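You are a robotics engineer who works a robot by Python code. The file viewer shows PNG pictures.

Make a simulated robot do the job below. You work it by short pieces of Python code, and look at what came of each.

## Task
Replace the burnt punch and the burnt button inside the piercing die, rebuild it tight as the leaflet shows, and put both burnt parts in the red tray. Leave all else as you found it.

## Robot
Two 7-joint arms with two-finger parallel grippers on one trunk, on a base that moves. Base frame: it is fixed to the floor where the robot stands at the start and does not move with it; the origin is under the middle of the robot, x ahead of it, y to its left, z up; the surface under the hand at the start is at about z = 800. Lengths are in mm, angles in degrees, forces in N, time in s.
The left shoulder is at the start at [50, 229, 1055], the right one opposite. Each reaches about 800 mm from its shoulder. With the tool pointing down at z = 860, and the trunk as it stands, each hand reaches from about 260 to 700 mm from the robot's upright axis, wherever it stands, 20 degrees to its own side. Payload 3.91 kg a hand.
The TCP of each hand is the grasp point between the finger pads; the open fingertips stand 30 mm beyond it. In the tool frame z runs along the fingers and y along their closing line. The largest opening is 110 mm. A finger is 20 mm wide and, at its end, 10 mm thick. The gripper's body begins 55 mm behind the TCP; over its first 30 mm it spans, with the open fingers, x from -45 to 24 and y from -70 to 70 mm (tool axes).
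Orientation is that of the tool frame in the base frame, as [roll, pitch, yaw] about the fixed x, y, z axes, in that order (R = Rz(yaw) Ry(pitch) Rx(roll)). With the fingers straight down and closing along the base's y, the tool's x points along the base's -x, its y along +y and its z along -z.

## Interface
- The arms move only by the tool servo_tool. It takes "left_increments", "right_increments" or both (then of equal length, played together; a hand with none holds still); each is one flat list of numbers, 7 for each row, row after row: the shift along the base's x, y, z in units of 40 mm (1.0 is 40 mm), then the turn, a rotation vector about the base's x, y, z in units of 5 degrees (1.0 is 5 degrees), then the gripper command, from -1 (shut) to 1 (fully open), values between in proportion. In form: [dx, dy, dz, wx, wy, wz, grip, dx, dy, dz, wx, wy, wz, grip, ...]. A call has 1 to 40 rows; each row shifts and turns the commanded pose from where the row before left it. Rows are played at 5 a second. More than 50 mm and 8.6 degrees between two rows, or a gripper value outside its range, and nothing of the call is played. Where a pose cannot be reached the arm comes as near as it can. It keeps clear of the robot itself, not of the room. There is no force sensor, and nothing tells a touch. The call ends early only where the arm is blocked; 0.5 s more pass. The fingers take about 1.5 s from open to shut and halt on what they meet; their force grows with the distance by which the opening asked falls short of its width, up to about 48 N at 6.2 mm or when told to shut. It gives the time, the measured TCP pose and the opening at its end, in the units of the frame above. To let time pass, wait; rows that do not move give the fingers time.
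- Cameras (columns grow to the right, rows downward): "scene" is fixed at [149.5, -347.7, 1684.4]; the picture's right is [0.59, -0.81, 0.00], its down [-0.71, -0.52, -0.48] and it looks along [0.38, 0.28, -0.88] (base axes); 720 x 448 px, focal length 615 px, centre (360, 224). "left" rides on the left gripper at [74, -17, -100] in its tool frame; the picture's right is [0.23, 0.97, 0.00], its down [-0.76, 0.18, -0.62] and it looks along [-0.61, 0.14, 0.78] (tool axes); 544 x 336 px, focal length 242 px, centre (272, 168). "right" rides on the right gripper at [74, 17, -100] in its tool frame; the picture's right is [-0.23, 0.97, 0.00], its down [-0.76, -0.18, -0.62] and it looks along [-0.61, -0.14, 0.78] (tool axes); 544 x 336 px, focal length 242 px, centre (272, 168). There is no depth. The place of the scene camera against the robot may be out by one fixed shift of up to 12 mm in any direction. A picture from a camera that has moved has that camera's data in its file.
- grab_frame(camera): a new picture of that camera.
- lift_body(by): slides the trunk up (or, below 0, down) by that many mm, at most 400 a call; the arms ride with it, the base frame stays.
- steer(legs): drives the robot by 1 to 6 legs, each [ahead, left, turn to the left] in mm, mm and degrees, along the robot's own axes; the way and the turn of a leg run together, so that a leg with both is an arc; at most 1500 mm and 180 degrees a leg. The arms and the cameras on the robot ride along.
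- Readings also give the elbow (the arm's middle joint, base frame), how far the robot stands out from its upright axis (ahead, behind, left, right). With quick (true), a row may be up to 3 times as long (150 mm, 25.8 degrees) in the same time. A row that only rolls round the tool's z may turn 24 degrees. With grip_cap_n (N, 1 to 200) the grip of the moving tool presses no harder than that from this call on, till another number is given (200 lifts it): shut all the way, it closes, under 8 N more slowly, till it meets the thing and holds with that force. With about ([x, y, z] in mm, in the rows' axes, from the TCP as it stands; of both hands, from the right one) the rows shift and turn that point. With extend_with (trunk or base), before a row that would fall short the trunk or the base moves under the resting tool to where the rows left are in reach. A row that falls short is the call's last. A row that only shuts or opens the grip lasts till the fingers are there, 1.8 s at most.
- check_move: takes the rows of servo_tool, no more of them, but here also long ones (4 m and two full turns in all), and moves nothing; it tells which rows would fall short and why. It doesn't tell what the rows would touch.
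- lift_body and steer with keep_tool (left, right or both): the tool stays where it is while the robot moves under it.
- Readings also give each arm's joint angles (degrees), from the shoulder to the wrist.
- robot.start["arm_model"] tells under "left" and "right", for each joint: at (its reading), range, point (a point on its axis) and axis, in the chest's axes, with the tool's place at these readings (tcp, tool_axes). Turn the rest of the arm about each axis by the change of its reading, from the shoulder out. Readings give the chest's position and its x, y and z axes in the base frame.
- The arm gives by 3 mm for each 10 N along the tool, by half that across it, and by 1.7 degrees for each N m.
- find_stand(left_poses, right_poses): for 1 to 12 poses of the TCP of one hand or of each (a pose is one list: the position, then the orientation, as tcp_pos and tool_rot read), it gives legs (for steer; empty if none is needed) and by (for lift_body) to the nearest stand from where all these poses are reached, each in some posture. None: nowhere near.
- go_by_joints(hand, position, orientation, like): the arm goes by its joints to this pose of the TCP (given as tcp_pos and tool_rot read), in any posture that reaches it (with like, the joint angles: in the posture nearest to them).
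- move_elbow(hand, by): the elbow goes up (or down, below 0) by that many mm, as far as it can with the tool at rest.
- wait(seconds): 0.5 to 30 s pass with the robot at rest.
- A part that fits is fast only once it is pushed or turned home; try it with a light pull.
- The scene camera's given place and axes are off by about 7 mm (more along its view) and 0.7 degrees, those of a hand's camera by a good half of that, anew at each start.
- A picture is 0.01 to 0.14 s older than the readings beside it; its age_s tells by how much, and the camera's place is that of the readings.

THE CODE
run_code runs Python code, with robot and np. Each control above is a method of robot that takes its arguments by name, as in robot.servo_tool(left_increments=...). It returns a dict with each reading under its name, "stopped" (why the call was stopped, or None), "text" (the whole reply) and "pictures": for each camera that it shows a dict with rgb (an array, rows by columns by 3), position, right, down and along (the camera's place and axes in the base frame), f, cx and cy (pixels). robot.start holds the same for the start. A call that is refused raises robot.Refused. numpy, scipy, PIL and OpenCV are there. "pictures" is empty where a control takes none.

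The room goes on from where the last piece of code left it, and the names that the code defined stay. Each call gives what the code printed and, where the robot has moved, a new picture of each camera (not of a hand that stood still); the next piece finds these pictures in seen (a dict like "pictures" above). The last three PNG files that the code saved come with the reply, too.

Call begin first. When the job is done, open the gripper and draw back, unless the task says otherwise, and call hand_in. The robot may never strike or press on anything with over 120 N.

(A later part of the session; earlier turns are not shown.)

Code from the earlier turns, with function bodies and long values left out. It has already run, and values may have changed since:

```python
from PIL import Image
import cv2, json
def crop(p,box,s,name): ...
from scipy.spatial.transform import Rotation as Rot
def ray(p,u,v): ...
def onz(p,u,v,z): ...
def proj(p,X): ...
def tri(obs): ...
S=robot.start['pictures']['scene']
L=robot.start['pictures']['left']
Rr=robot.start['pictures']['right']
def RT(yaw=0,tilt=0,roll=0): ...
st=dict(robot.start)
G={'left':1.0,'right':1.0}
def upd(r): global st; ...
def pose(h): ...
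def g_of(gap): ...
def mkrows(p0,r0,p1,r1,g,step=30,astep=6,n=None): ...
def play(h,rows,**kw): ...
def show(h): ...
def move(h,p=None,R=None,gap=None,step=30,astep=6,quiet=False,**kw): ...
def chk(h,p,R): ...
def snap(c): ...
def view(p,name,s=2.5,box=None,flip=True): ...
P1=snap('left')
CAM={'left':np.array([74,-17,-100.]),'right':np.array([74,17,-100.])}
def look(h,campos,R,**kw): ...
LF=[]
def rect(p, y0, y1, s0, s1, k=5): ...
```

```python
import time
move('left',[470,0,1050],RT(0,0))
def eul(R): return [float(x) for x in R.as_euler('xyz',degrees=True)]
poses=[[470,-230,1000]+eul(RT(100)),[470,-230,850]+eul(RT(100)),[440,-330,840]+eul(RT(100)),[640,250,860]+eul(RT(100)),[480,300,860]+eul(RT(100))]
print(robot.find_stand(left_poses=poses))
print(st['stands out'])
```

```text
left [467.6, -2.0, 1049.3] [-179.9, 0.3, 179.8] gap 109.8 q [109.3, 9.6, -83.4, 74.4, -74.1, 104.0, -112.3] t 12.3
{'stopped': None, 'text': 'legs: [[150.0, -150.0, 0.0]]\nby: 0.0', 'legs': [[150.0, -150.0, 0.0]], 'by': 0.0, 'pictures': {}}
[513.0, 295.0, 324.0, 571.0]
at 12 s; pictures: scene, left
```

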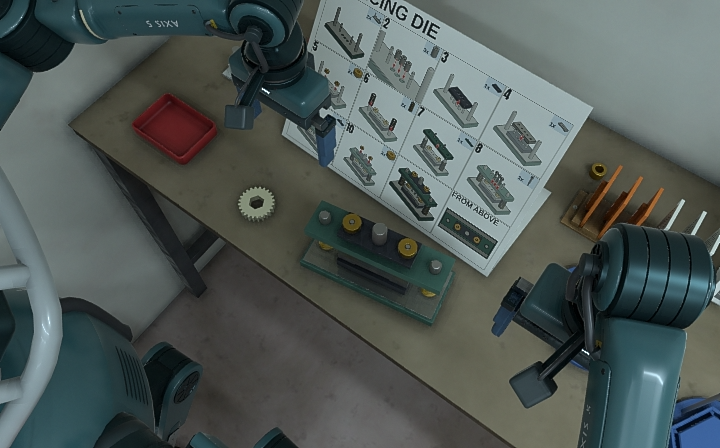

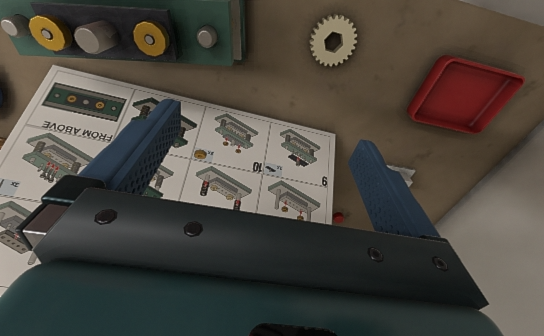

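```python
def height(p,base,top,z0=805):
    b=onz(p,*base,z0);o,d=ray(p,*top)
    t=((b-o)[:2]@d[:2])/(d[:2]@d[:2]);return b,o+t*d
print(height(Rr,(132,108),(86,151),810))
print(height(Rr,(133,163),(97,210),810))
print(height(Rr,(79,161),(39,199),810))
print(height(Rr,(271,156),(271,170),810))
print(onz(Rr,271,154,805),onz(Rr,145,40,800),onz(Rr,356,1,800))
```

```text
(array([ 433.3, -672.8,  810. ]), array([ 432.9, -672.9,  944.6]))
(array([ 543. , -741.6,  810. ]), array([ 541.9, -742.3,  940.1]))
(array([ 513. , -847.6,  810. ]), array([ 512.6, -847.8,  919.3]))
(array([ 590.8, -457. ,  810. ]), array([ 590.8, -456.8,  855.4]))
[ 589.4 -456.7  805. ] [ 341.8 -596.3  800. ] [ 364.7 -281.4  800. ]
at 12 s; pictures: none, as the robot has not moved
```

```python
print(onz(Rr,148,35,30),onz(Rr,0,90,30),onz(S,196,296,0))
r=upd(robot.steer(legs=[[40,-210,0]]));print(r['text'])
```

```text
[ 385.2 -960.1   30. ] [  437.6 -1807.5    30. ] [407.6 436.4   0. ]
t: 14.8
left_tcp_pos: [508.4, -205.0, 1049.3]
left_tool_rot: [180.0, 0.2, -179.9]
left_finger_gap: 109.8
left_joint angles: [109.2, 9.5, -83.4, 74.4, -74.1, 104.0, -112.3]
left_elbow: [380.3, 56.8, 1160.5]
right_tcp_pos: [428.2, -613.6, 1110.5]
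right_tool_rot: [-180.0, -0.1, -179.8]
right_finger_gap: 109.8
right_joint angles: [145.8, 66.8, -116.1, 92.2, -67.8, 115.0, -154.6]
right_elbow: [178.0, -714.0, 1165.1]
trunk travel left (down, up): [-276.0, 227.0]
robot x, y, heading: [43.8, -207.8, 0.3]
stands out: [513.0, 295.0, 324.0, 571.0]
chest position: [41.0, -206.3, 1056.8]
chest axes: [[1.0, 0.0039, 0.0001], [-0.0039, 1.0, -0.0003], [-0.0001, 0.0003, 1.0]]
at 15 s; pictures: scene, right, left
```

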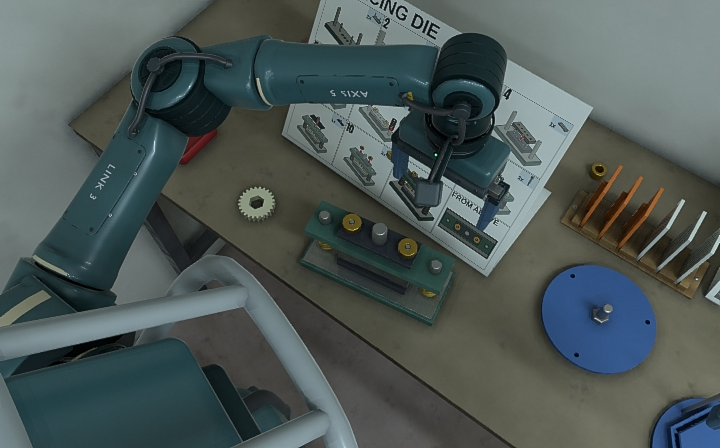

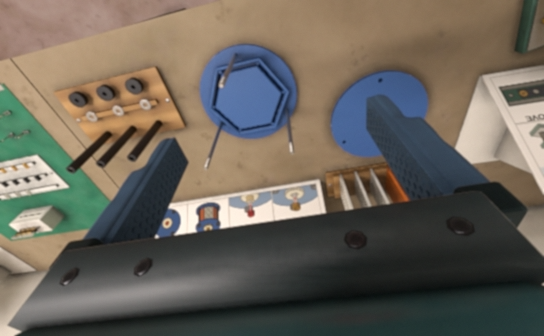

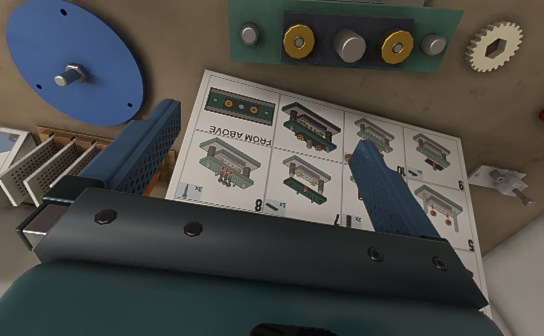

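```python
P=seen['left']
for n,a,b in [('post L',(433,45),(211,77)),('post R',(249,34),(62,69)),('nutL',(398,47),(168,81)),('nutR',(298,41),(91,77)),('shank',(351,47),(123,82))]:
    print(n,tri([(P,*a),(L,*b)]))
def shot(h='left'):
    r=robot.grab_frame(camera=h); p=dict(r['pictures'][h])
    p['tcp'],p['R']=pose(h); p['gap']=st[h+'_finger_gap']; p['hand']=h
    return p
r=robot.grab_frame(camera='left');print(r.keys(), r['text'])
```

```text
post L (array([451.2, -66.2, 901.7]), [0.9392673001901968, 0.9392673001903141])
post R (array([ 480.5, -234.5,  904.8]), [0.6948430215645626, 0.694843021564618])
nutL (array([ 458. , -108.7,  924.7]), [1.0314362833035962, 1.0314362833035882])
nutR (array([ 473.4, -192.3,  922.9]), [1.2476697454990304, 1.247669745499069])
shank (array([ 465.2, -151.5,  936.3]), [0.8421514824184235, 0.8421514824184445])
dict_keys(['stopped', 'text', 'taken', 'pictures']) taken
at 15 s; pictures: none, as the robot has not moved
```

```python
CV=[]
for p,R in [([470,-150,1020],RT(0)),([450,-110,1015],RT(-25)),([465,-150,1020],RT(50)),([465,-150,1015],RT(100)),([465,-110,1040],RT(145)),([440,-150,1020],RT(190))]:
    r=move('left',p,R,astep=8)
    CV.append(shot())
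def sheet(ps,name,s=1.4,box=(0,0,544,220),cols=2,flip=False):
    ims=[Image.fromarray(np.asarray(p['rgb']).astype(np.uint8)).crop(box) for p in ps]
    ims=[i.resize((int(i.width*s),int(i.height*s)),Image.LANCZOS) for i in ims]
    if flip: ims=[i.rotate(180) for i in ims]
    w,h=ims[0].size;rows=(len(ims)+cols-1)//cols
    o=Image.new('RGB',(w*cols,h*rows))
    for k,i in enumerate(ims):o.paste(i,((k%cols)*w,(k//cols)*h))
    o.save(name)
sheet(CV,'a.png')
```

```text
left [469.0, -152.1, 1020.3] [-179.9, 0.3, -179.9] gap 109.8 q [109.3, 23.2, -86.3, 94.4, -71.5, 99.4, -106.8] t 15.9
left [450.8, -109.6, 1014.2] [179.8, -0.4, 154.6] gap 109.8 q [107.7, 31.1, -84.2, 102.6, -71.4, 101.3, -131.6] t 17.0
left [464.6, -149.1, 1019.5] [-179.8, 0.1, -129.6] gap 109.8 q [113.5, 23.8, -91.2, 95.5, -67.9, 96.0, -57.1] t 19.5
left [466.5, -150.0, 1016.0] [179.7, -0.2, -80.1] gap 109.8 q [118.2, 23.2, -98.2, 95.3, -63.8, 90.9, -9.9] t 21.3
left [465.1, -109.7, 1038.9] [-179.8, 0.2, -35.0] gap 109.8 q [125.6, 28.4, -103.9, 96.9, -58.8, 90.8, 29.7] t 23.0
left [441.3, -150.1, 1020.7] [-179.8, 0.2, 10.1] gap 109.8 q [129.7, 22.4, -109.2, 100.9, -54.4, 82.6, 79.5] t 24.5
at 25 s; pictures: scene, left, a.png
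```

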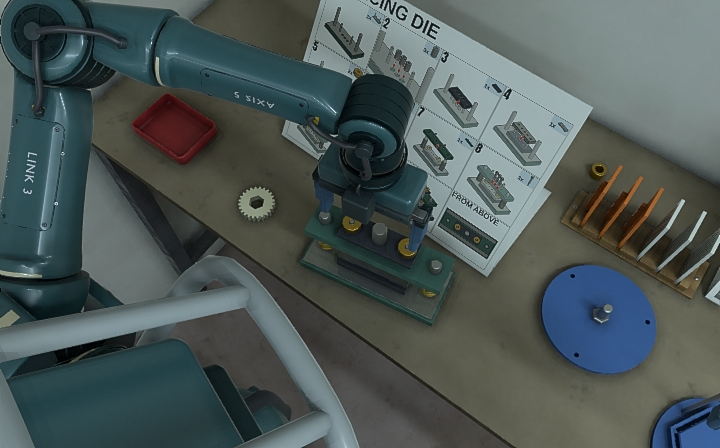

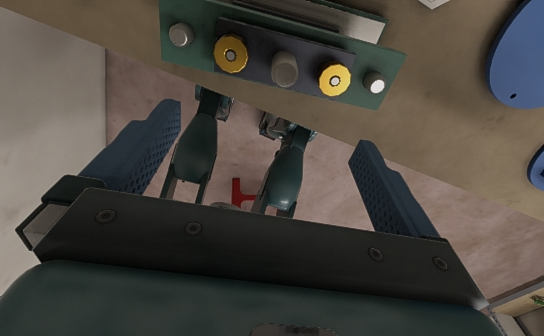

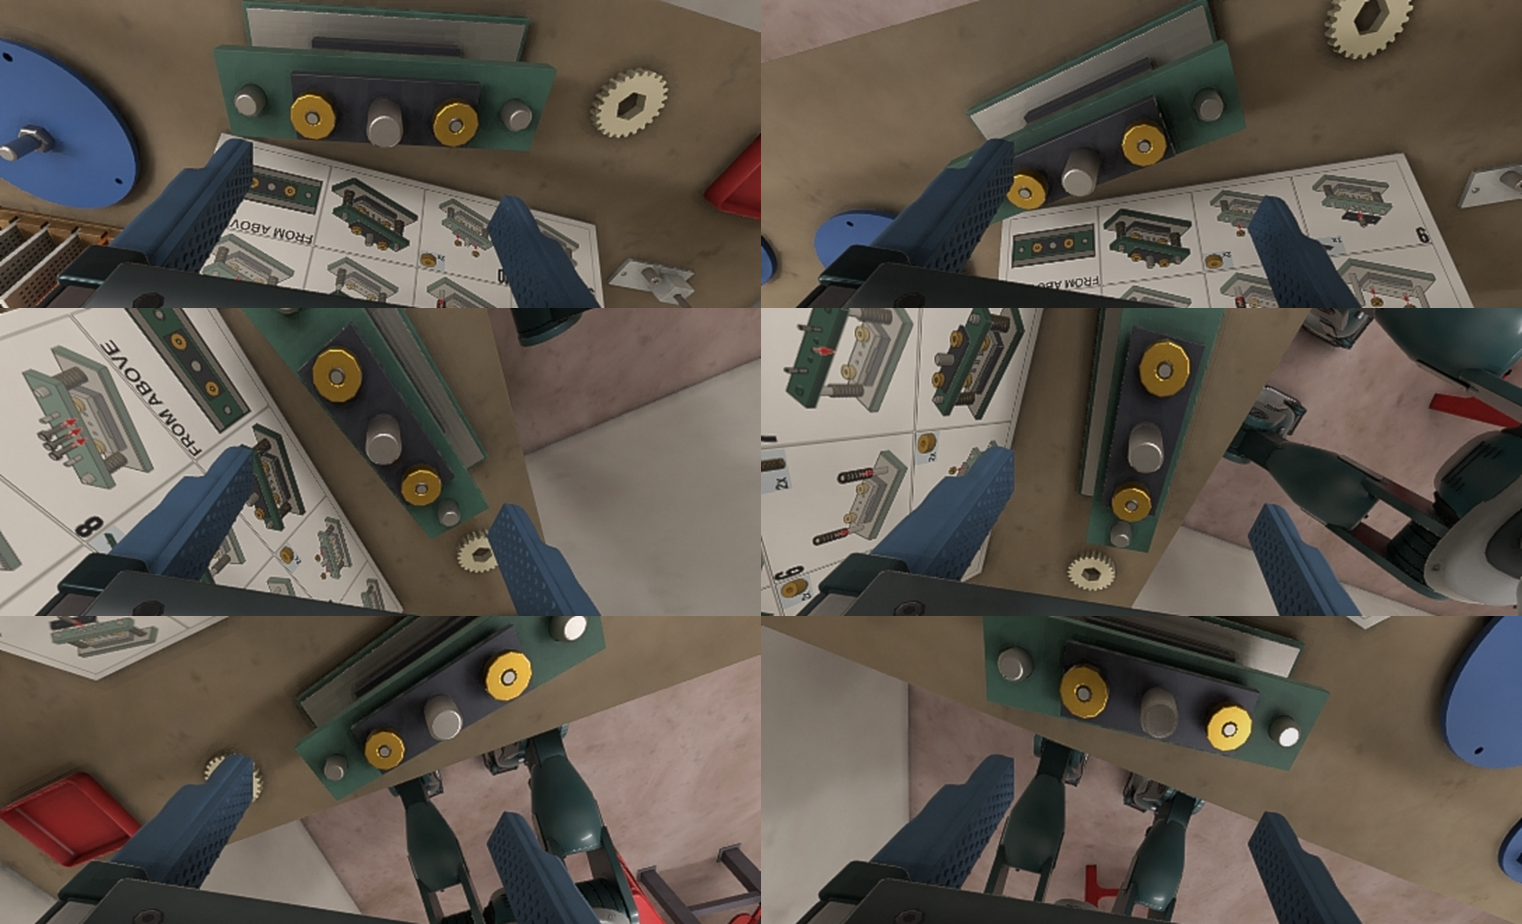

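```python
move('left',[465,-150,1030],RT(100),astep=8)
for i in range(3):
    upd(robot.wait(seconds=0.5));show('left')
for i in range(3):
    play('left',[[0,0,0,0,0,0,1]]);show('left')
for i in range(4):
    play('left',[[1/40,0,0,0,0,0,1]]);show('left')
for i in range(4):
    play('left',[[-1/40,0,0,0,0,0,1]]);show('left')
```

```text
left [466.1, -150.0, 1029.9] [179.7, 0.0, -80.4] gap 109.8 q [118.4, 23.1, -95.8, 94.3, -63.4, 93.7, -9.8] t 27.4
left [466.0, -150.1, 1029.7] [179.8, 0.0, -80.1] gap 109.8 q [118.4, 23.1, -95.8, 94.3, -63.4, 93.7, -9.6] t 27.9
left [466.0, -150.1, 1029.8] [179.8, 0.0, -80.1] gap 109.8 q [118.4, 23.1, -95.8, 94.3, -63.4, 93.7, -9.6] t 28.4
left [466.0, -150.1, 1029.8] [179.8, 0.0, -80.1] gap 109.8 q [118.4, 23.1, -95.8, 94.3, -63.4, 93.7, -9.6] t 28.9
left [466.0, -150.1, 1029.8] [179.8, 0.0, -80.1] gap 109.8 q [118.4, 23.1, -95.8, 94.3, -63.4, 93.7, -9.6] t 29.1
left [466.0, -150.1, 1029.8] [179.8, 0.0, -80.1] gap 109.8 q [118.4, 23.1, -95.8, 94.3, -63.4, 93.7, -9.6] t 29.4
left [466.0, -150.0, 1029.8] [179.8, 0.0, -80.1] gap 109.8 q [118.4, 23.1, -95.8, 94.3, -63.4, 93.7, -9.6] t 29.7
left [466.0, -150.1, 1029.8] [179.8, 0.0, -80.1] gap 109.8 q [118.4, 23.1, -95.8, 94.3, -63.4, 93.7, -9.6] t 30.0
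left [466.8, -150.1, 1030.6] [179.8, 0.0, -80.1] gap 109.8 q [118.4, 22.9, -95.8, 93.9, -63.4, 93.7, -9.8] t 30.4
left [467.3, -150.7, 1030.9] [179.8, 0.0, -80.1] gap 109.8 q [118.3, 22.8, -95.9, 93.6, -63.5, 93.8, -10.0] t 30.9
left [467.4, -149.3, 1031.0] [179.8, 0.0, -80.1] gap 109.8 q [118.2, 22.9, -95.9, 93.5, -63.6, 93.8, -10.2] t 31.4
left [466.5, -151.0, 1029.7] [179.8, 0.0, -80.1] gap 109.8 q [118.3, 22.8, -95.9, 93.7, -63.5, 93.8, -10.0] t 32.0
left [465.7, -150.4, 1031.2] [179.8, 0.0, -80.1] gap 109.8 q [118.3, 22.8, -95.8, 93.8, -63.5, 93.7, -9.8] t 32.4
left [464.9, -150.5, 1030.5] [179.8, 0.0, -80.1] gap 109.8 q [118.3, 22.9, -95.8, 94.0, -63.5, 93.7, -9.7] t 32.8
left [464.1, -151.1, 1031.3] [179.8, 0.0, -80.1] gap 109.8 q [118.4, 23.1, -95.7, 94.4, -63.4, 93.7, -9.5] t 33.2
at 33 s; pictures: scene, left
```

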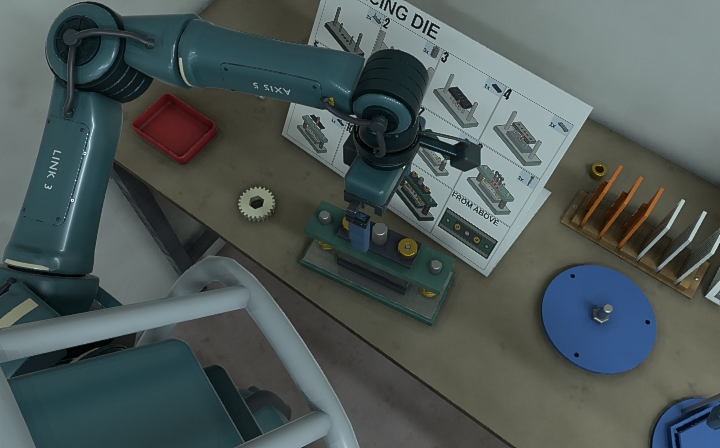

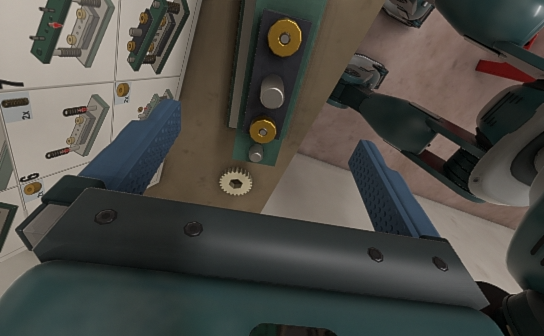

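```python
def gray(p): return cv2.cvtColor(np.asarray(p['rgb']).astype(np.uint8),cv2.COLOR_RGB2GRAY).astype(np.float32)
def shift(a,b,box):
    x0,y0,x1,y1=box
    W=np.eye(2,3,dtype=np.float32)
    cc,W=cv2.findTransformECC(gray(a)[y0:y1,x0:x1],gray(b)[y0:y1,x0:x1],W,cv2.MOTION_TRANSLATION,(3,100,1e-5),None,3)
    return W[:,2]
upd(robot.wait(seconds=0.5))
ref=shot()
np.set_printoptions(precision=2,suppress=True)
for d in [(20,0,0),(20,0,0),(-20,0,0),(0,20,0),(0,-20,0),(0,0,20),(0,0,20),(20,0,0)]:
    d=np.array(d)/40
    play('left',[list(d)+[0,0,0,1]])
    play('left',[list(-d)+[0,0,0,1]])
    a=shot(); p1=st['left_tcp_pos']
    upd(robot.wait(seconds=1)); b=shot()
    print(d*40,p1,shift(ref,a,(245,10,315,145)),st['left_tcp_pos'],st['left_tool_rot'],shift(ref,b,(245,10,315,145)),st['left_joint angles'])
```

```text
[20.  0.  0.] [464.7, -152.4, 1028.7] [0.19 2.15] [464.7, -152.3, 1028.8] [179.8, 0.0, -80.1] [0.21 2.03] [118.3, 22.9, -96.2, 94.4, -63.5, 93.2, -9.5]
[20.  0.  0.] [466.6, -151.8, 1030.4] [1.45 2.66] [466.6, -151.6, 1030.2] [179.8, 0.0, -80.1] [1.44 2.47] [118.0, 22.8, -95.9, 94.0, -63.7, 93.5, -9.6]
[-20.   0.   0.] [465.4, -151.8, 1028.9] [0.58 1.62] [465.2, -151.8, 1029.2] [179.8, 0.0, -80.1] [0.72 1.59] [118.6, 22.9, -96.5, 94.3, -63.2, 93.0, -9.7]
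[ 0. 20.  0.] [464.0, -151.5, 1030.9] [-0.42  1.85] [464.0, -151.4, 1030.7] [179.8, 0.0, -80.1] [-0.02  1.8 ] [118.3, 22.9, -96.1, 94.4, -63.5, 93.2, -9.5]
[  0. -20.   0.] [464.0, -151.8, 1029.0] [0.25 1.39] [464.0, -151.7, 1029.2] [179.8, 0.0, -80.1] [0.37 1.06] [118.0, 23.1, -95.8, 94.5, -63.7, 93.4, -9.4]
[ 0.  0. 20.] [464.5, -149.9, 1030.5] [ 0.41 -0.81] [464.5, -150.2, 1030.4] [179.8, 0.0, -80.1] [ 0.2  -0.44] [119.0, 23.1, -96.6, 94.5, -62.9, 93.1, -9.8]
[ 0.  0. 20.] [464.7, -150.9, 1029.4] [ 0.24 -0.06] [464.0, -149.1, 1030.2] [179.8, 0.0, -80.1] [ 0.01 -0.17] [118.7, 23.1, -96.2, 94.5, -63.2, 93.3, -9.6]
[20.  0.  0.] [463.2, -152.6, 1030.3] [-1.95  0.75] [463.4, -152.5, 1030.3] [179.8, 0.0, -80.1] [-1.71  0.72] [118.4, 23.0, -95.9, 94.7, -63.4, 93.4, -9.2]
at 52 s; pictures: scene
```

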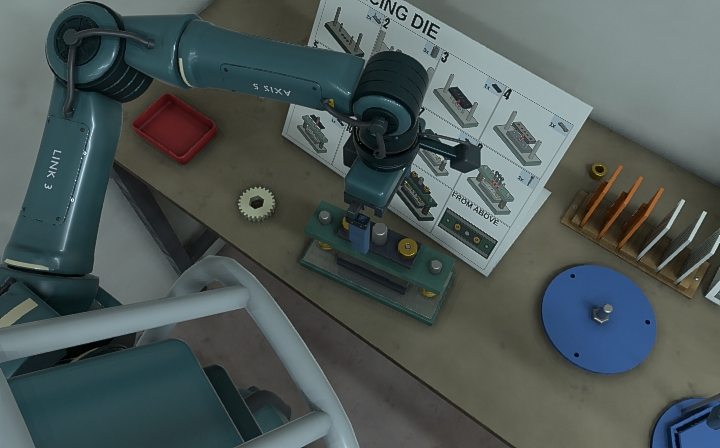

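```python
# keep a noise-free commanded pose
CMD={'left':[np.array([464.5,-151.3,1029.8]),pose('left')[1]],'right':list(pose('right'))}
def play(h,rows,**kw):
    r=None
    for i in range(0,len(rows),40):
        ch=rows[i:i+40]
        r=upd(robot.servo_tool(**{h+'_increments':[float(x) for row in ch for x in row]},**kw))
        for row in ch:
            CMD[h][0]=CMD[h][0]+np.array(row[:3])*40
            CMD[h][1]=Rot.from_rotvec(np.array(row[3:6])*5,degrees=True)*CMD[h][1]
        G[h]=ch[-1][6]
        if r.get('stopped') or 'short' in r['text']:
            print(r['text'].split('t: ')[0][:400], [l for l in r['text'].split('\n') if 'short' in l]);CMD[h]=list(pose(h));r['bad']=True;break
    return r
def err(h):
    p,R=pose(h);return p-CMD[h][0],(R*CMD[h][1].inv()).as_rotvec(degrees=True)
def show(h):
    e,a=err(h)
    print(h,'cmd',CMD[h][0],'err',e,a,'gap',st[h+'_finger_gap'],'q',st[h+'_joint angles'],'t',st['t'])
def move(h,p=None,R=None,gap=None,step=30,astep=7,quiet=False,settle=0,**kw):
    p0,r0=CMD[h]
    if p is None:p=p0
    if R is None:R=r0
    if gap is not None:G[h]=g_of(gap)
    r=play(h,mkrows(p0,r0,p,R,G[h],step,astep),**kw)
    if settle and not r.get('bad'): upd(robot.wait(seconds=settle))
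    if not quiet: show(h)
    if r.get('bad'): raise RuntimeError('move fell short')
    return r
def chk(h,p,R):
    p0,r0=CMD[h]
    rows=mkrows(p0,r0,p,R,G[h],45,8)
    r=robot.check_move(**{h+'_increments':[float(x) for row in rows for x in row]})
    print(r['text']); return r
move('left',[400,-130,1020],RT(0),settle=.5);CV.append(shot())
R=RT(-15,50);p=np.array([270,-130,910])-R.apply(CAM['left']);print(p);chk('left',p,R)
```

```text
left cmd [ 400. -130. 1020.] err [1.1 0.1 0.6] [-0.2  0.1  0. ] gap 109.8 q [110.1, 30.2, -82.9, 111.2, -67.2, 99.2, -96.2] t 55.5
[ 394.34 -145.72  902.41]
left hand would fall short: row 7 (row 7: joint 4 at its end (1 is at the shoulder); short by 17.0 mm and 8.0 degrees; the last pose is in reach with the trunk moved by 100.0 mm; with extend_with the robot looks for a place from which the rows are in reach)
at 55 s; pictures: scene, left
```

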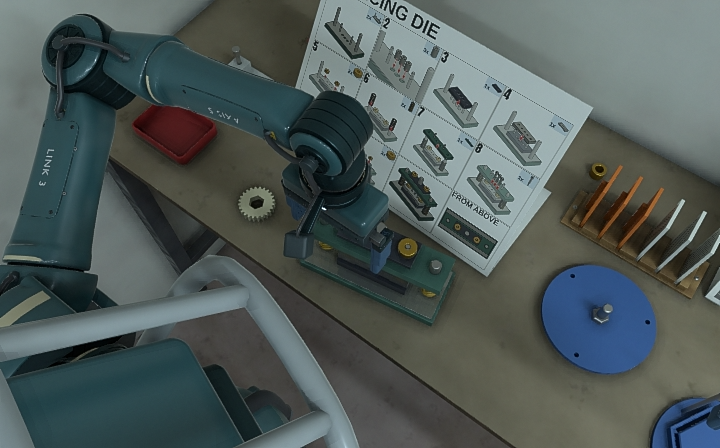

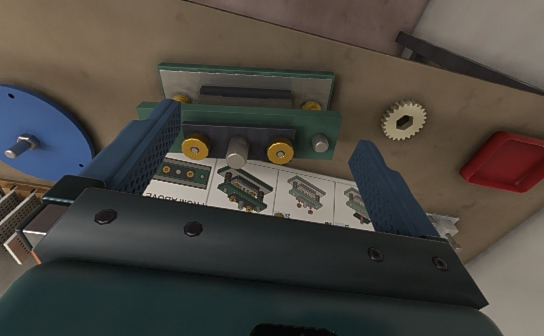

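```python
move('left',[385,-165,990],RT(10,15),settle=.5);CV.append(shot())
r=chk('left',[378,-165,900],RT(10,30))
if 'every row' in r['text']:
    move('left',[378,-165,900],RT(10,30),settle=.5);CV.append(shot())
    view(CV[-1],'a.png',5,(130,60,420,220))
```

```text
left cmd [ 385. -165.  990.] err [0.  1.2 0.9] [ 0.04  0.31 -0.07] gap 109.8 q [113.0, 23.4, -87.4, 121.0, -79.9, 93.6, -72.8] t 57.1
every row is in reach
left cmd [ 378. -165.  900.] err [-1.5  0.1 -0. ] [-0.33  0.35 -0.05] gap 109.8 q [108.8, 16.8, -101.9, 133.0, -105.4, 90.2, -53.7] t 58.8
at 59 s; pictures: scene, left, a.png
```

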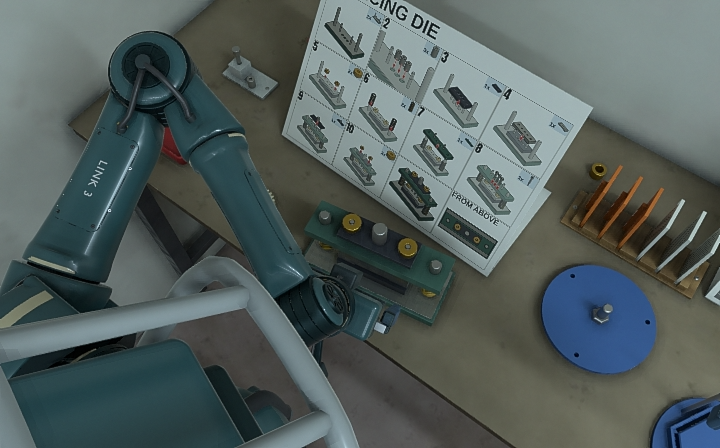

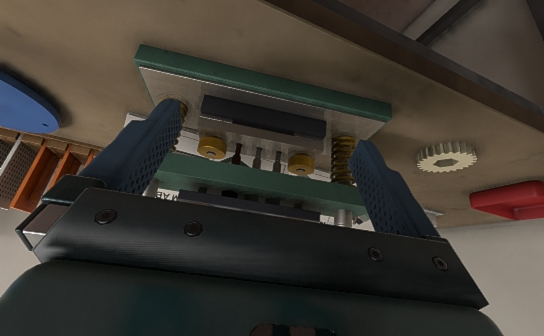

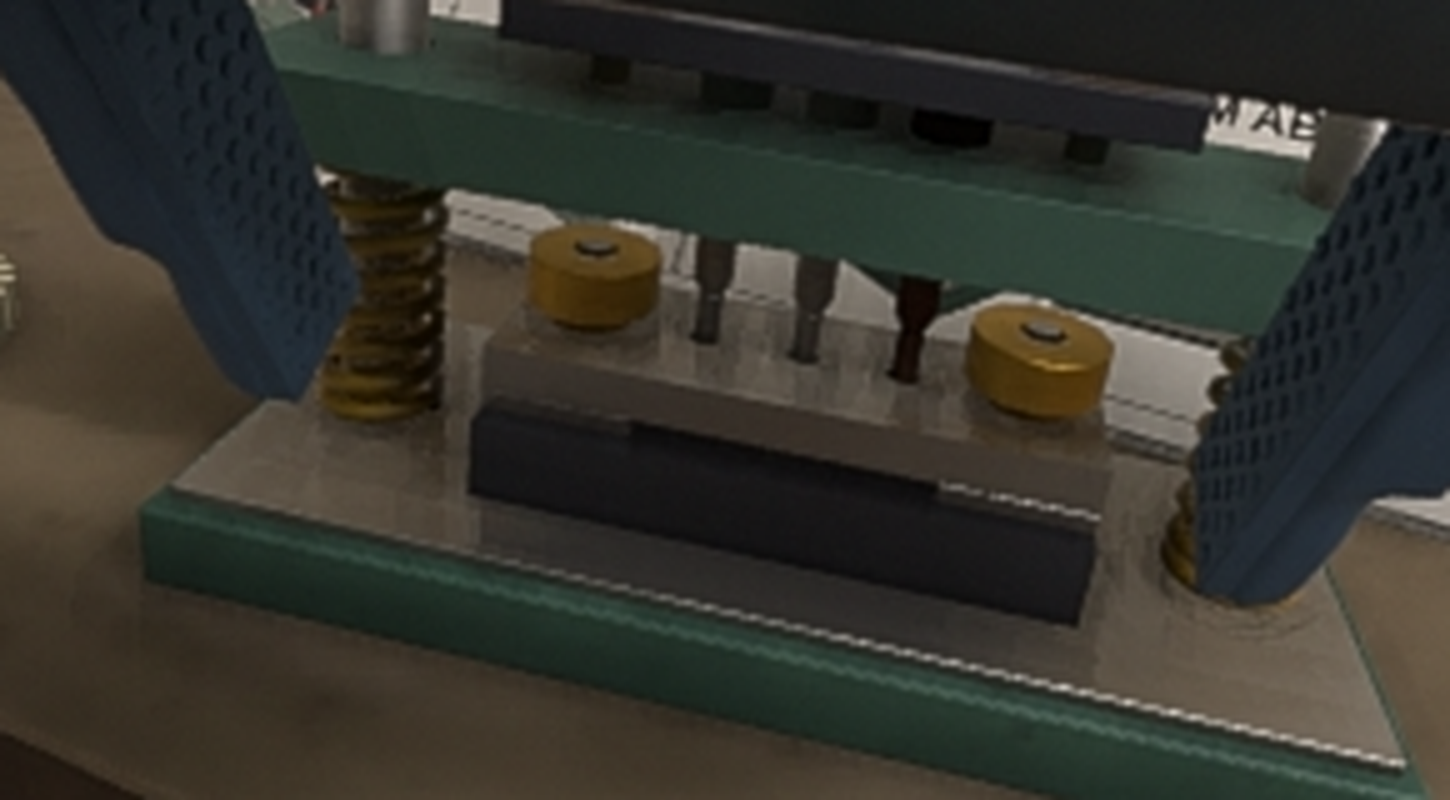

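```python
move('left',[385,-165,990],RT(10,15),quiet=True)
for p,R in [([440,-150,1000],RT(10,15)),([480,-150,1000],RT(10,20)),([480,-150,1060],RT(10,10)),([470,-150,990],RT(10,0)),([470,-150,990],RT(35,0)),([470,-150,990],RT(70,0)),([470,-150,990],RT(100,0)),([465,-190,1000],RT(100,-15)),([465,-110,1000],RT(100,20)),([480,-150,1000],RT(100,0,15)),([450,-150,1000],RT(100,0,-15)),([465,-150,1000],RT(130)),([465,-150,1000],RT(165)),([465,-150,1060],RT(100))]:
    move('left',p,R,settle=.5,quiet=True)
    CV.append(shot());CV[-1]['cmd']=(CMD['left'][0].copy(),CMD['left'][1])
    print(err('left'))
sheet(CV[9:],'a.png',1.0,cols=3)
```

```text
(array([ 1.9,  1.9, -2. ]), array([0.16, 0.23, 0.05]))
(array([1.8, 0.9, 0.8]), array([0.26, 0.15, 0.  ]))
(array([-1.6, -0.1,  0.7]), array([-0.13,  0.18, -0.12]))
(array([-1.3, -0.3, -0.3]), array([-0.03,  0.2 ,  0.  ]))
(array([0.5, 0.7, 1.5]), array([-0.09,  0.3 , -0.  ]))
(array([-1.5,  1.6, -0.3]), array([-0.15,  0.16, -0.  ]))
(array([-1.4,  1.9, -0.3]), array([-0.21,  0.06, -0.  ]))
(array([-1.8,  0.8, -2.2]), array([ 0., -0.,  0.]))
(array([0.1, 1.1, 0.7]), array([ 0. , -0. ,  0.1]))
(array([0. , 1.5, 0.5]), array([ 0.02, -0.1 ,  0.2 ]))
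(array([-1.1,  1.8, -0.9]), array([-0.31,  0.05, -0.2 ]))
(array([ 0.1,  2. , -0.2]), array([-0.14,  0.01, -0.1 ]))
(array([ 0.3,  2.1, -0.6]), array([-0.19,  0.05, -0.1 ]))
(array([-0.5,  2. ,  0.3]), array([-0.23,  0.16,  0.1 ]))
at 85 s; pictures: scene, left, a.png
```

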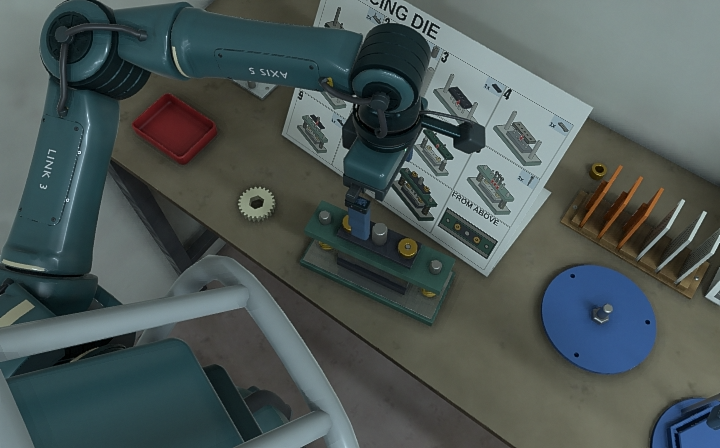

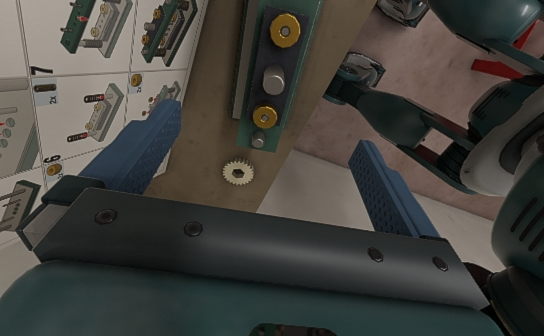

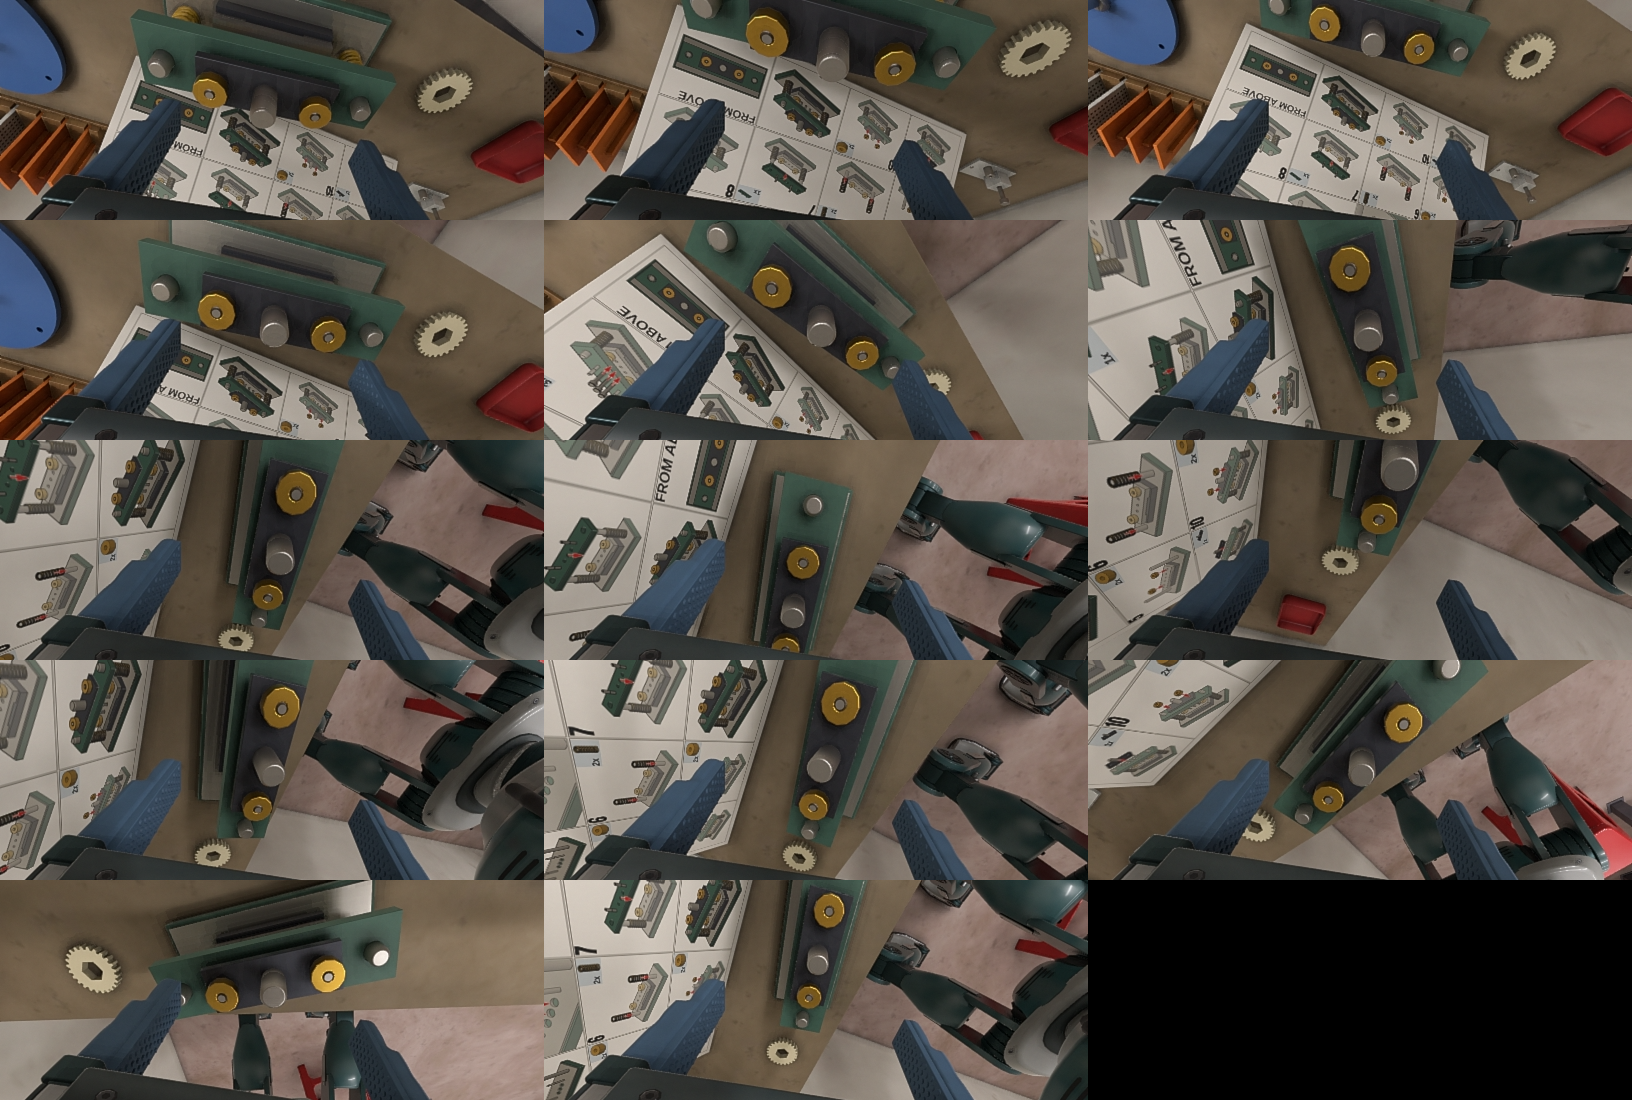

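```python
from scipy import ndimage as ndi
from scipy.optimize import least_squares
from scipy.sparse import lil_matrix
def rgb(p): return np.asarray(p['rgb']).astype(np.uint8)
def yellow(a):
    a=a.astype(float);return (a[...,0]-a[...,2])/(a[...,0]+20)
def studs(p):
    a=cv2.resize(rgb(p),None,fx=4,fy=4,interpolation=cv2.INTER_CUBIC)
    m=(yellow(a)>0.42)&(a[...,1]>0.6*a[...,0])
    m=ndi.binary_closing(m,iterations=2)
    f=ndi.binary_fill_holes(m);lab,n=ndi.label(f&~m);out=[]
    for i in range(1,n+1):
        ys,xs=np.nonzero(lab==i)
        if 400<len(xs)<4000: out.append(((xs.mean()+.5)/4,(ys.mean()+.5)/4,len(xs)/16))
    return out   # continuous coords, pixel centre = +0.5
Xn=np.array([[458,-108.7,922],[473.4,-192.3,922]])
obs=[]
for i,p in enumerate(CV):
    s=studs(p)
    for j in range(2):
        q=proj(p,Xn[j])
        c=[(np.hypot(u-q[0],v-q[1]),u,v) for u,v,A in s]
        if c and min(c)[0]<12: obs.append((i,j,min(c)[1],min(c)[2]))
print(len(obs))
# SIFT tracks
sift=cv2.SIFT_create(contrastThreshold=0.02)
gm=np.ones((336,544),np.uint8)*255
cv2.fillPoly(gm,[np.int32([(0,230),(45,175),(125,115),(165,93),(188,97),(186,140),(165,192),(355,218),(342,160),(358,134),(382,140),(445,225),(544,300),(544,336),(0,336)])],0)
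ALL=CV+LF+[L,P1]
def feats(p):
    g=cv2.resize(gray(p).astype(np.uint8),None,fx=2,fy=2,interpolation=cv2.INTER_CUBIC)
    k,d=sift.detectAndCompute(g,cv2.resize(gm,None,fx=2,fy=2,interpolation=cv2.INTER_NEAREST))
    return np.array([[(x.pt[0]+.25)/2,(x.pt[1]+.25)/2] for x in k]),d
F=[feats(p) for p in ALL]
bf=cv2.BFMatcher();pairs=[]
for i in range(len(ALL)):
    for j in range(i):
        if np.linalg.norm(ALL[i]['position']-ALL[j]['position'])<25: continue
        ms=bf.knnMatch(F[i][1],F[j][1],k=2);c=[]
        for m,n in ms:
            if m.distance<0.65*n.distance:
                a=F[i][0][m.queryIdx];b=F[j][0][m.trainIdx]
                X,e=tri([(ALL[i],*a),(ALL[j],*b)])
                if e[0]<3.5 and 380<X[0]<800 and 780<X[2]<1100 and -500<X[1]<400: c.append((i,j,*a,*b))
        if len(c)>=8: pairs+=c[:60]
pairs=np.array(pairs);print(pairs.shape)
```

```text
42
(13514, 6)
at 85 s; pictures: none, as the robot has not moved
```

```python
def camR(p):
    M=np.array([p['right'],p['down'],p['along']]).T
    U,_,Vt=np.linalg.svd(M);return U@Vt
Rn=np.array([camR(p) for p in ALL]);Pn=np.array([p['position'] for p in ALL],float);N=len(ALL)
sub=pairs[np.random.RandomState(0).choice(len(pairs),5000,replace=False)]
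I=sub[:,0].astype(int);J=sub[:,1].astype(int);ob=np.array(obs);oi=ob[:,0].astype(int);oj=ob[:,1].astype(int)
def unpack(x):
    dR=Rot.from_rotvec(x[3:6],degrees=True).as_matrix()
    nz=x[16:].reshape(N,6)
    Rv=Rot.from_rotvec(nz[:,3:],degrees=True).as_matrix()
    Rc=Rv@Rn@dR;Pc=Pn+Rn@x[:3]+nz[:,:3]
    return Rc,Pc,nz
def dirs(uv,x):
    a=(uv-np.array([272+x[7],168+x[8]]))/(241.5+x[6])
    a=a*(1+x[9]*(a**2).sum(1,keepdims=True))
    return np.c_[a,np.ones(len(a))]
def res(x,pri):
    Rc,Pc,nz=unpack(x)
    a=np.einsum('nij,nj->ni',Rc[I],dirs(sub[:,2:4],x));b=np.einsum('nij,nj->ni',Rc[J],dirs(sub[:,4:6],x))
    t=Pc[I]-Pc[J];e=np.einsum('ni,ni->n',np.cross(a,b),t)
    ga=np.einsum('nij,ni->nj',Rc[I],np.cross(b,t))[:,:2];gb=np.einsum('nij,ni->nj',Rc[J],np.cross(t,a))[:,:2]
    e=241.5*e/np.sqrt((ga**2).sum(1)+(gb**2).sum(1))
    er=np.sign(e)*np.sqrt(np.log1p((e/0.4)**2))
    X=x[10:16].reshape(2,3);d=np.einsum('nij,ni->nj',Rc[oi],X[oj]-Pc[oi])
    e2=(d[:,:2]/d[:,2:]-dirs(ob[:,2:4],x)[:,:2])*241.5
    if pri is None: return e,e2,nz
    return np.r_[er*0.6,(e2/0.3).ravel(),(nz[:,:3]/0.5).ravel(),(nz[:,3:]/0.08).ravel(),x[6:10]/pri]
x0=np.zeros(16+6*N);x0[10:16]=Xn.ravel()
for pri in (np.array([5,3,3,.1]),np.array([.01,.01,.01,1e-5])):
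    so=least_squares(res,x0,args=(pri,),max_nfev=25);x=so.x;x0=x
    e,e2,nz=res(x,None);C=np.linalg.inv(so.jac.T@so.jac)
    print('mount',x[:6],'intr',x[6:9],round(x[9],4),'sd',np.sqrt(np.diag(C))[:16]);print(x[10:16],np.median(abs(e)),e2.std(0),nz.std(0))
```

```text
mount [ 0.91 -1.12 -2.89  0.17 -0.34  0.02] intr [-0.47 -0.21 -0.59] 0.0004 sd [0.19 0.47 0.46 0.09 0.07 0.05 0.33 0.29 0.37 0.   0.17 0.17 0.67 0.16
 0.18 0.68]
[ 456.01 -109.45  926.81  470.54 -192.1   926.82] 0.133486210257852 [0.16 0.14] [0.41 0.43 0.48 0.04 0.05 0.04]
mount [ 0.92 -0.92 -3.57  0.07 -0.3   0.03] intr [-0. -0. -0.] 0.0 sd [0.18 0.45 0.36 0.05 0.05 0.05 0.01 0.01 0.01 0.   0.17 0.16 0.65 0.16
 0.18 0.66]
[ 456.03 -109.41  926.85  470.56 -192.11  926.91] 0.13278246904336827 [0.15 0.15] [0.43 0.42 0.5  0.04 0.05 0.04]
at 85 s; pictures: none, as the robot has not moved
```

```python
MOUNT={'left':x[:6].copy(),'right':np.zeros(6)}
Rc_,Pc_,_=unpack(x)
def mk(p,Rc,Pc):
    q=dict(p);q['position']=Pc;q['right'],q['down'],q['along']=Rc.T;q['cal']=True;return q
CC=[mk(p,Rc_[i],Pc_[i]) for i,p in enumerate(ALL)]
def cal(p,h='left'):
    if p.get('cal'): return p
    M=camR(p);m=MOUNT[h]
    return mk(p,M@Rot.from_rotvec(m[3:],degrees=True).as_matrix(),np.array(p['position'])+M@m[:3])
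_shot=shot
def shot(h='left'):
    p=cal(_shot(h),h);p['cmd']=(CMD[h][0].copy(),CMD[h][1]);return p
def projN(p,X):
    d=np.asarray(X,float)-p['position'];z=d@p['along']
    return np.stack([p['cx']+p['f']*(d@p['right'])/z,p['cy']+p['f']*(d@p['down'])/z],-1)
DIE=[463.3,-150.75,9.98]
def D(u,v,z,die=None):
    x0,y0,a=die or DIE;a=np.radians(a);u,v,z=np.broadcast_arrays(u,v,z)
    return np.stack([x0-u*np.sin(a)+v*np.cos(a),y0+u*np.cos(a)+v*np.sin(a),z*1.0],-1)
def toD(X,die=None):
    x0,y0,a=die or DIE;a=np.radians(a);X=np.asarray(X);dx,dy=X[...,0]-x0,X[...,1]-y0
    return np.stack([-dx*np.sin(a)+dy*np.cos(a),dx*np.cos(a)+dy*np.sin(a),X[...,2]],-1)
def sample(p,X):
    q=(projN(p,X)-.5).astype(np.float32)
    return cv2.remap(rgb(p),q[...,0],q[...,1],cv2.INTER_CUBIC)
def grid(im,xs,ys,step=10,gain=1):
    im=np.clip(im.astype(float)*gain,0,255).astype(np.uint8).copy();o=im.copy()
    for v in np.arange(np.ceil(min(xs)/step)*step,max(xs),step):
        i=int(np.argmin(abs(xs-v)));cv2.line(o,(i,0),(i,o.shape[0]),(0,255,255),1);cv2.putText(im,'%d'%v,(i+2,12),0,.4,(255,255,0),1);cv2.putText(o,'%d'%v,(i+2,12),0,.4,(255,255,0),1)
    for v in np.arange(np.ceil(min(ys)/step)*step,max(ys),step):
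        i=int(np.argmin(abs(ys-v)));cv2.line(o,(0,i),(o.shape[1],i),(0,255,255),1);cv2.putText(im,'%d'%v,(2,i-2),0,.4,(255,255,0),1);cv2.putText(o,'%d'%v,(2,i-2),0,.4,(255,255,0),1)
    return cv2.addWeighted(im,.75,o,.25,0)
def topview(p,z,u=(120,-120),v=(50,-50),k=6,gain=1.3,step=10,die=None):
    us=np.linspace(u[0],u[1],int(abs(u[1]-u[0])*k)+1);vs=np.linspace(v[0],v[1],int(abs(v[1]-v[0])*k)+1)
    return grid(sample(p,D(us[None,:],vs[:,None],z,die)),us,vs,step,gain)
def frontview(p,v,u=(120,-120),z=(950,795),k=6,gain=1.6,step=10,die=None):
    us=np.linspace(u[0],u[1],int(abs(u[1]-u[0])*k)+1);zs=np.linspace(z[0],z[1],int(abs(z[1]-z[0])*k)+1)
    return grid(sample(p,D(us[None,:],v,zs[:,None],die)),us,zs,step,gain)
def save(im,n): Image.fromarray(im).save(n)
save(frontview(CC[8],0),'a.png');save(frontview(CC[7],0),'b.png')
save(np.vstack([topview(CC[12],926),topview(CC[15],926)]),'c.png')
```

```text
at 85 s; pictures: a.png, b.png, c.png
```

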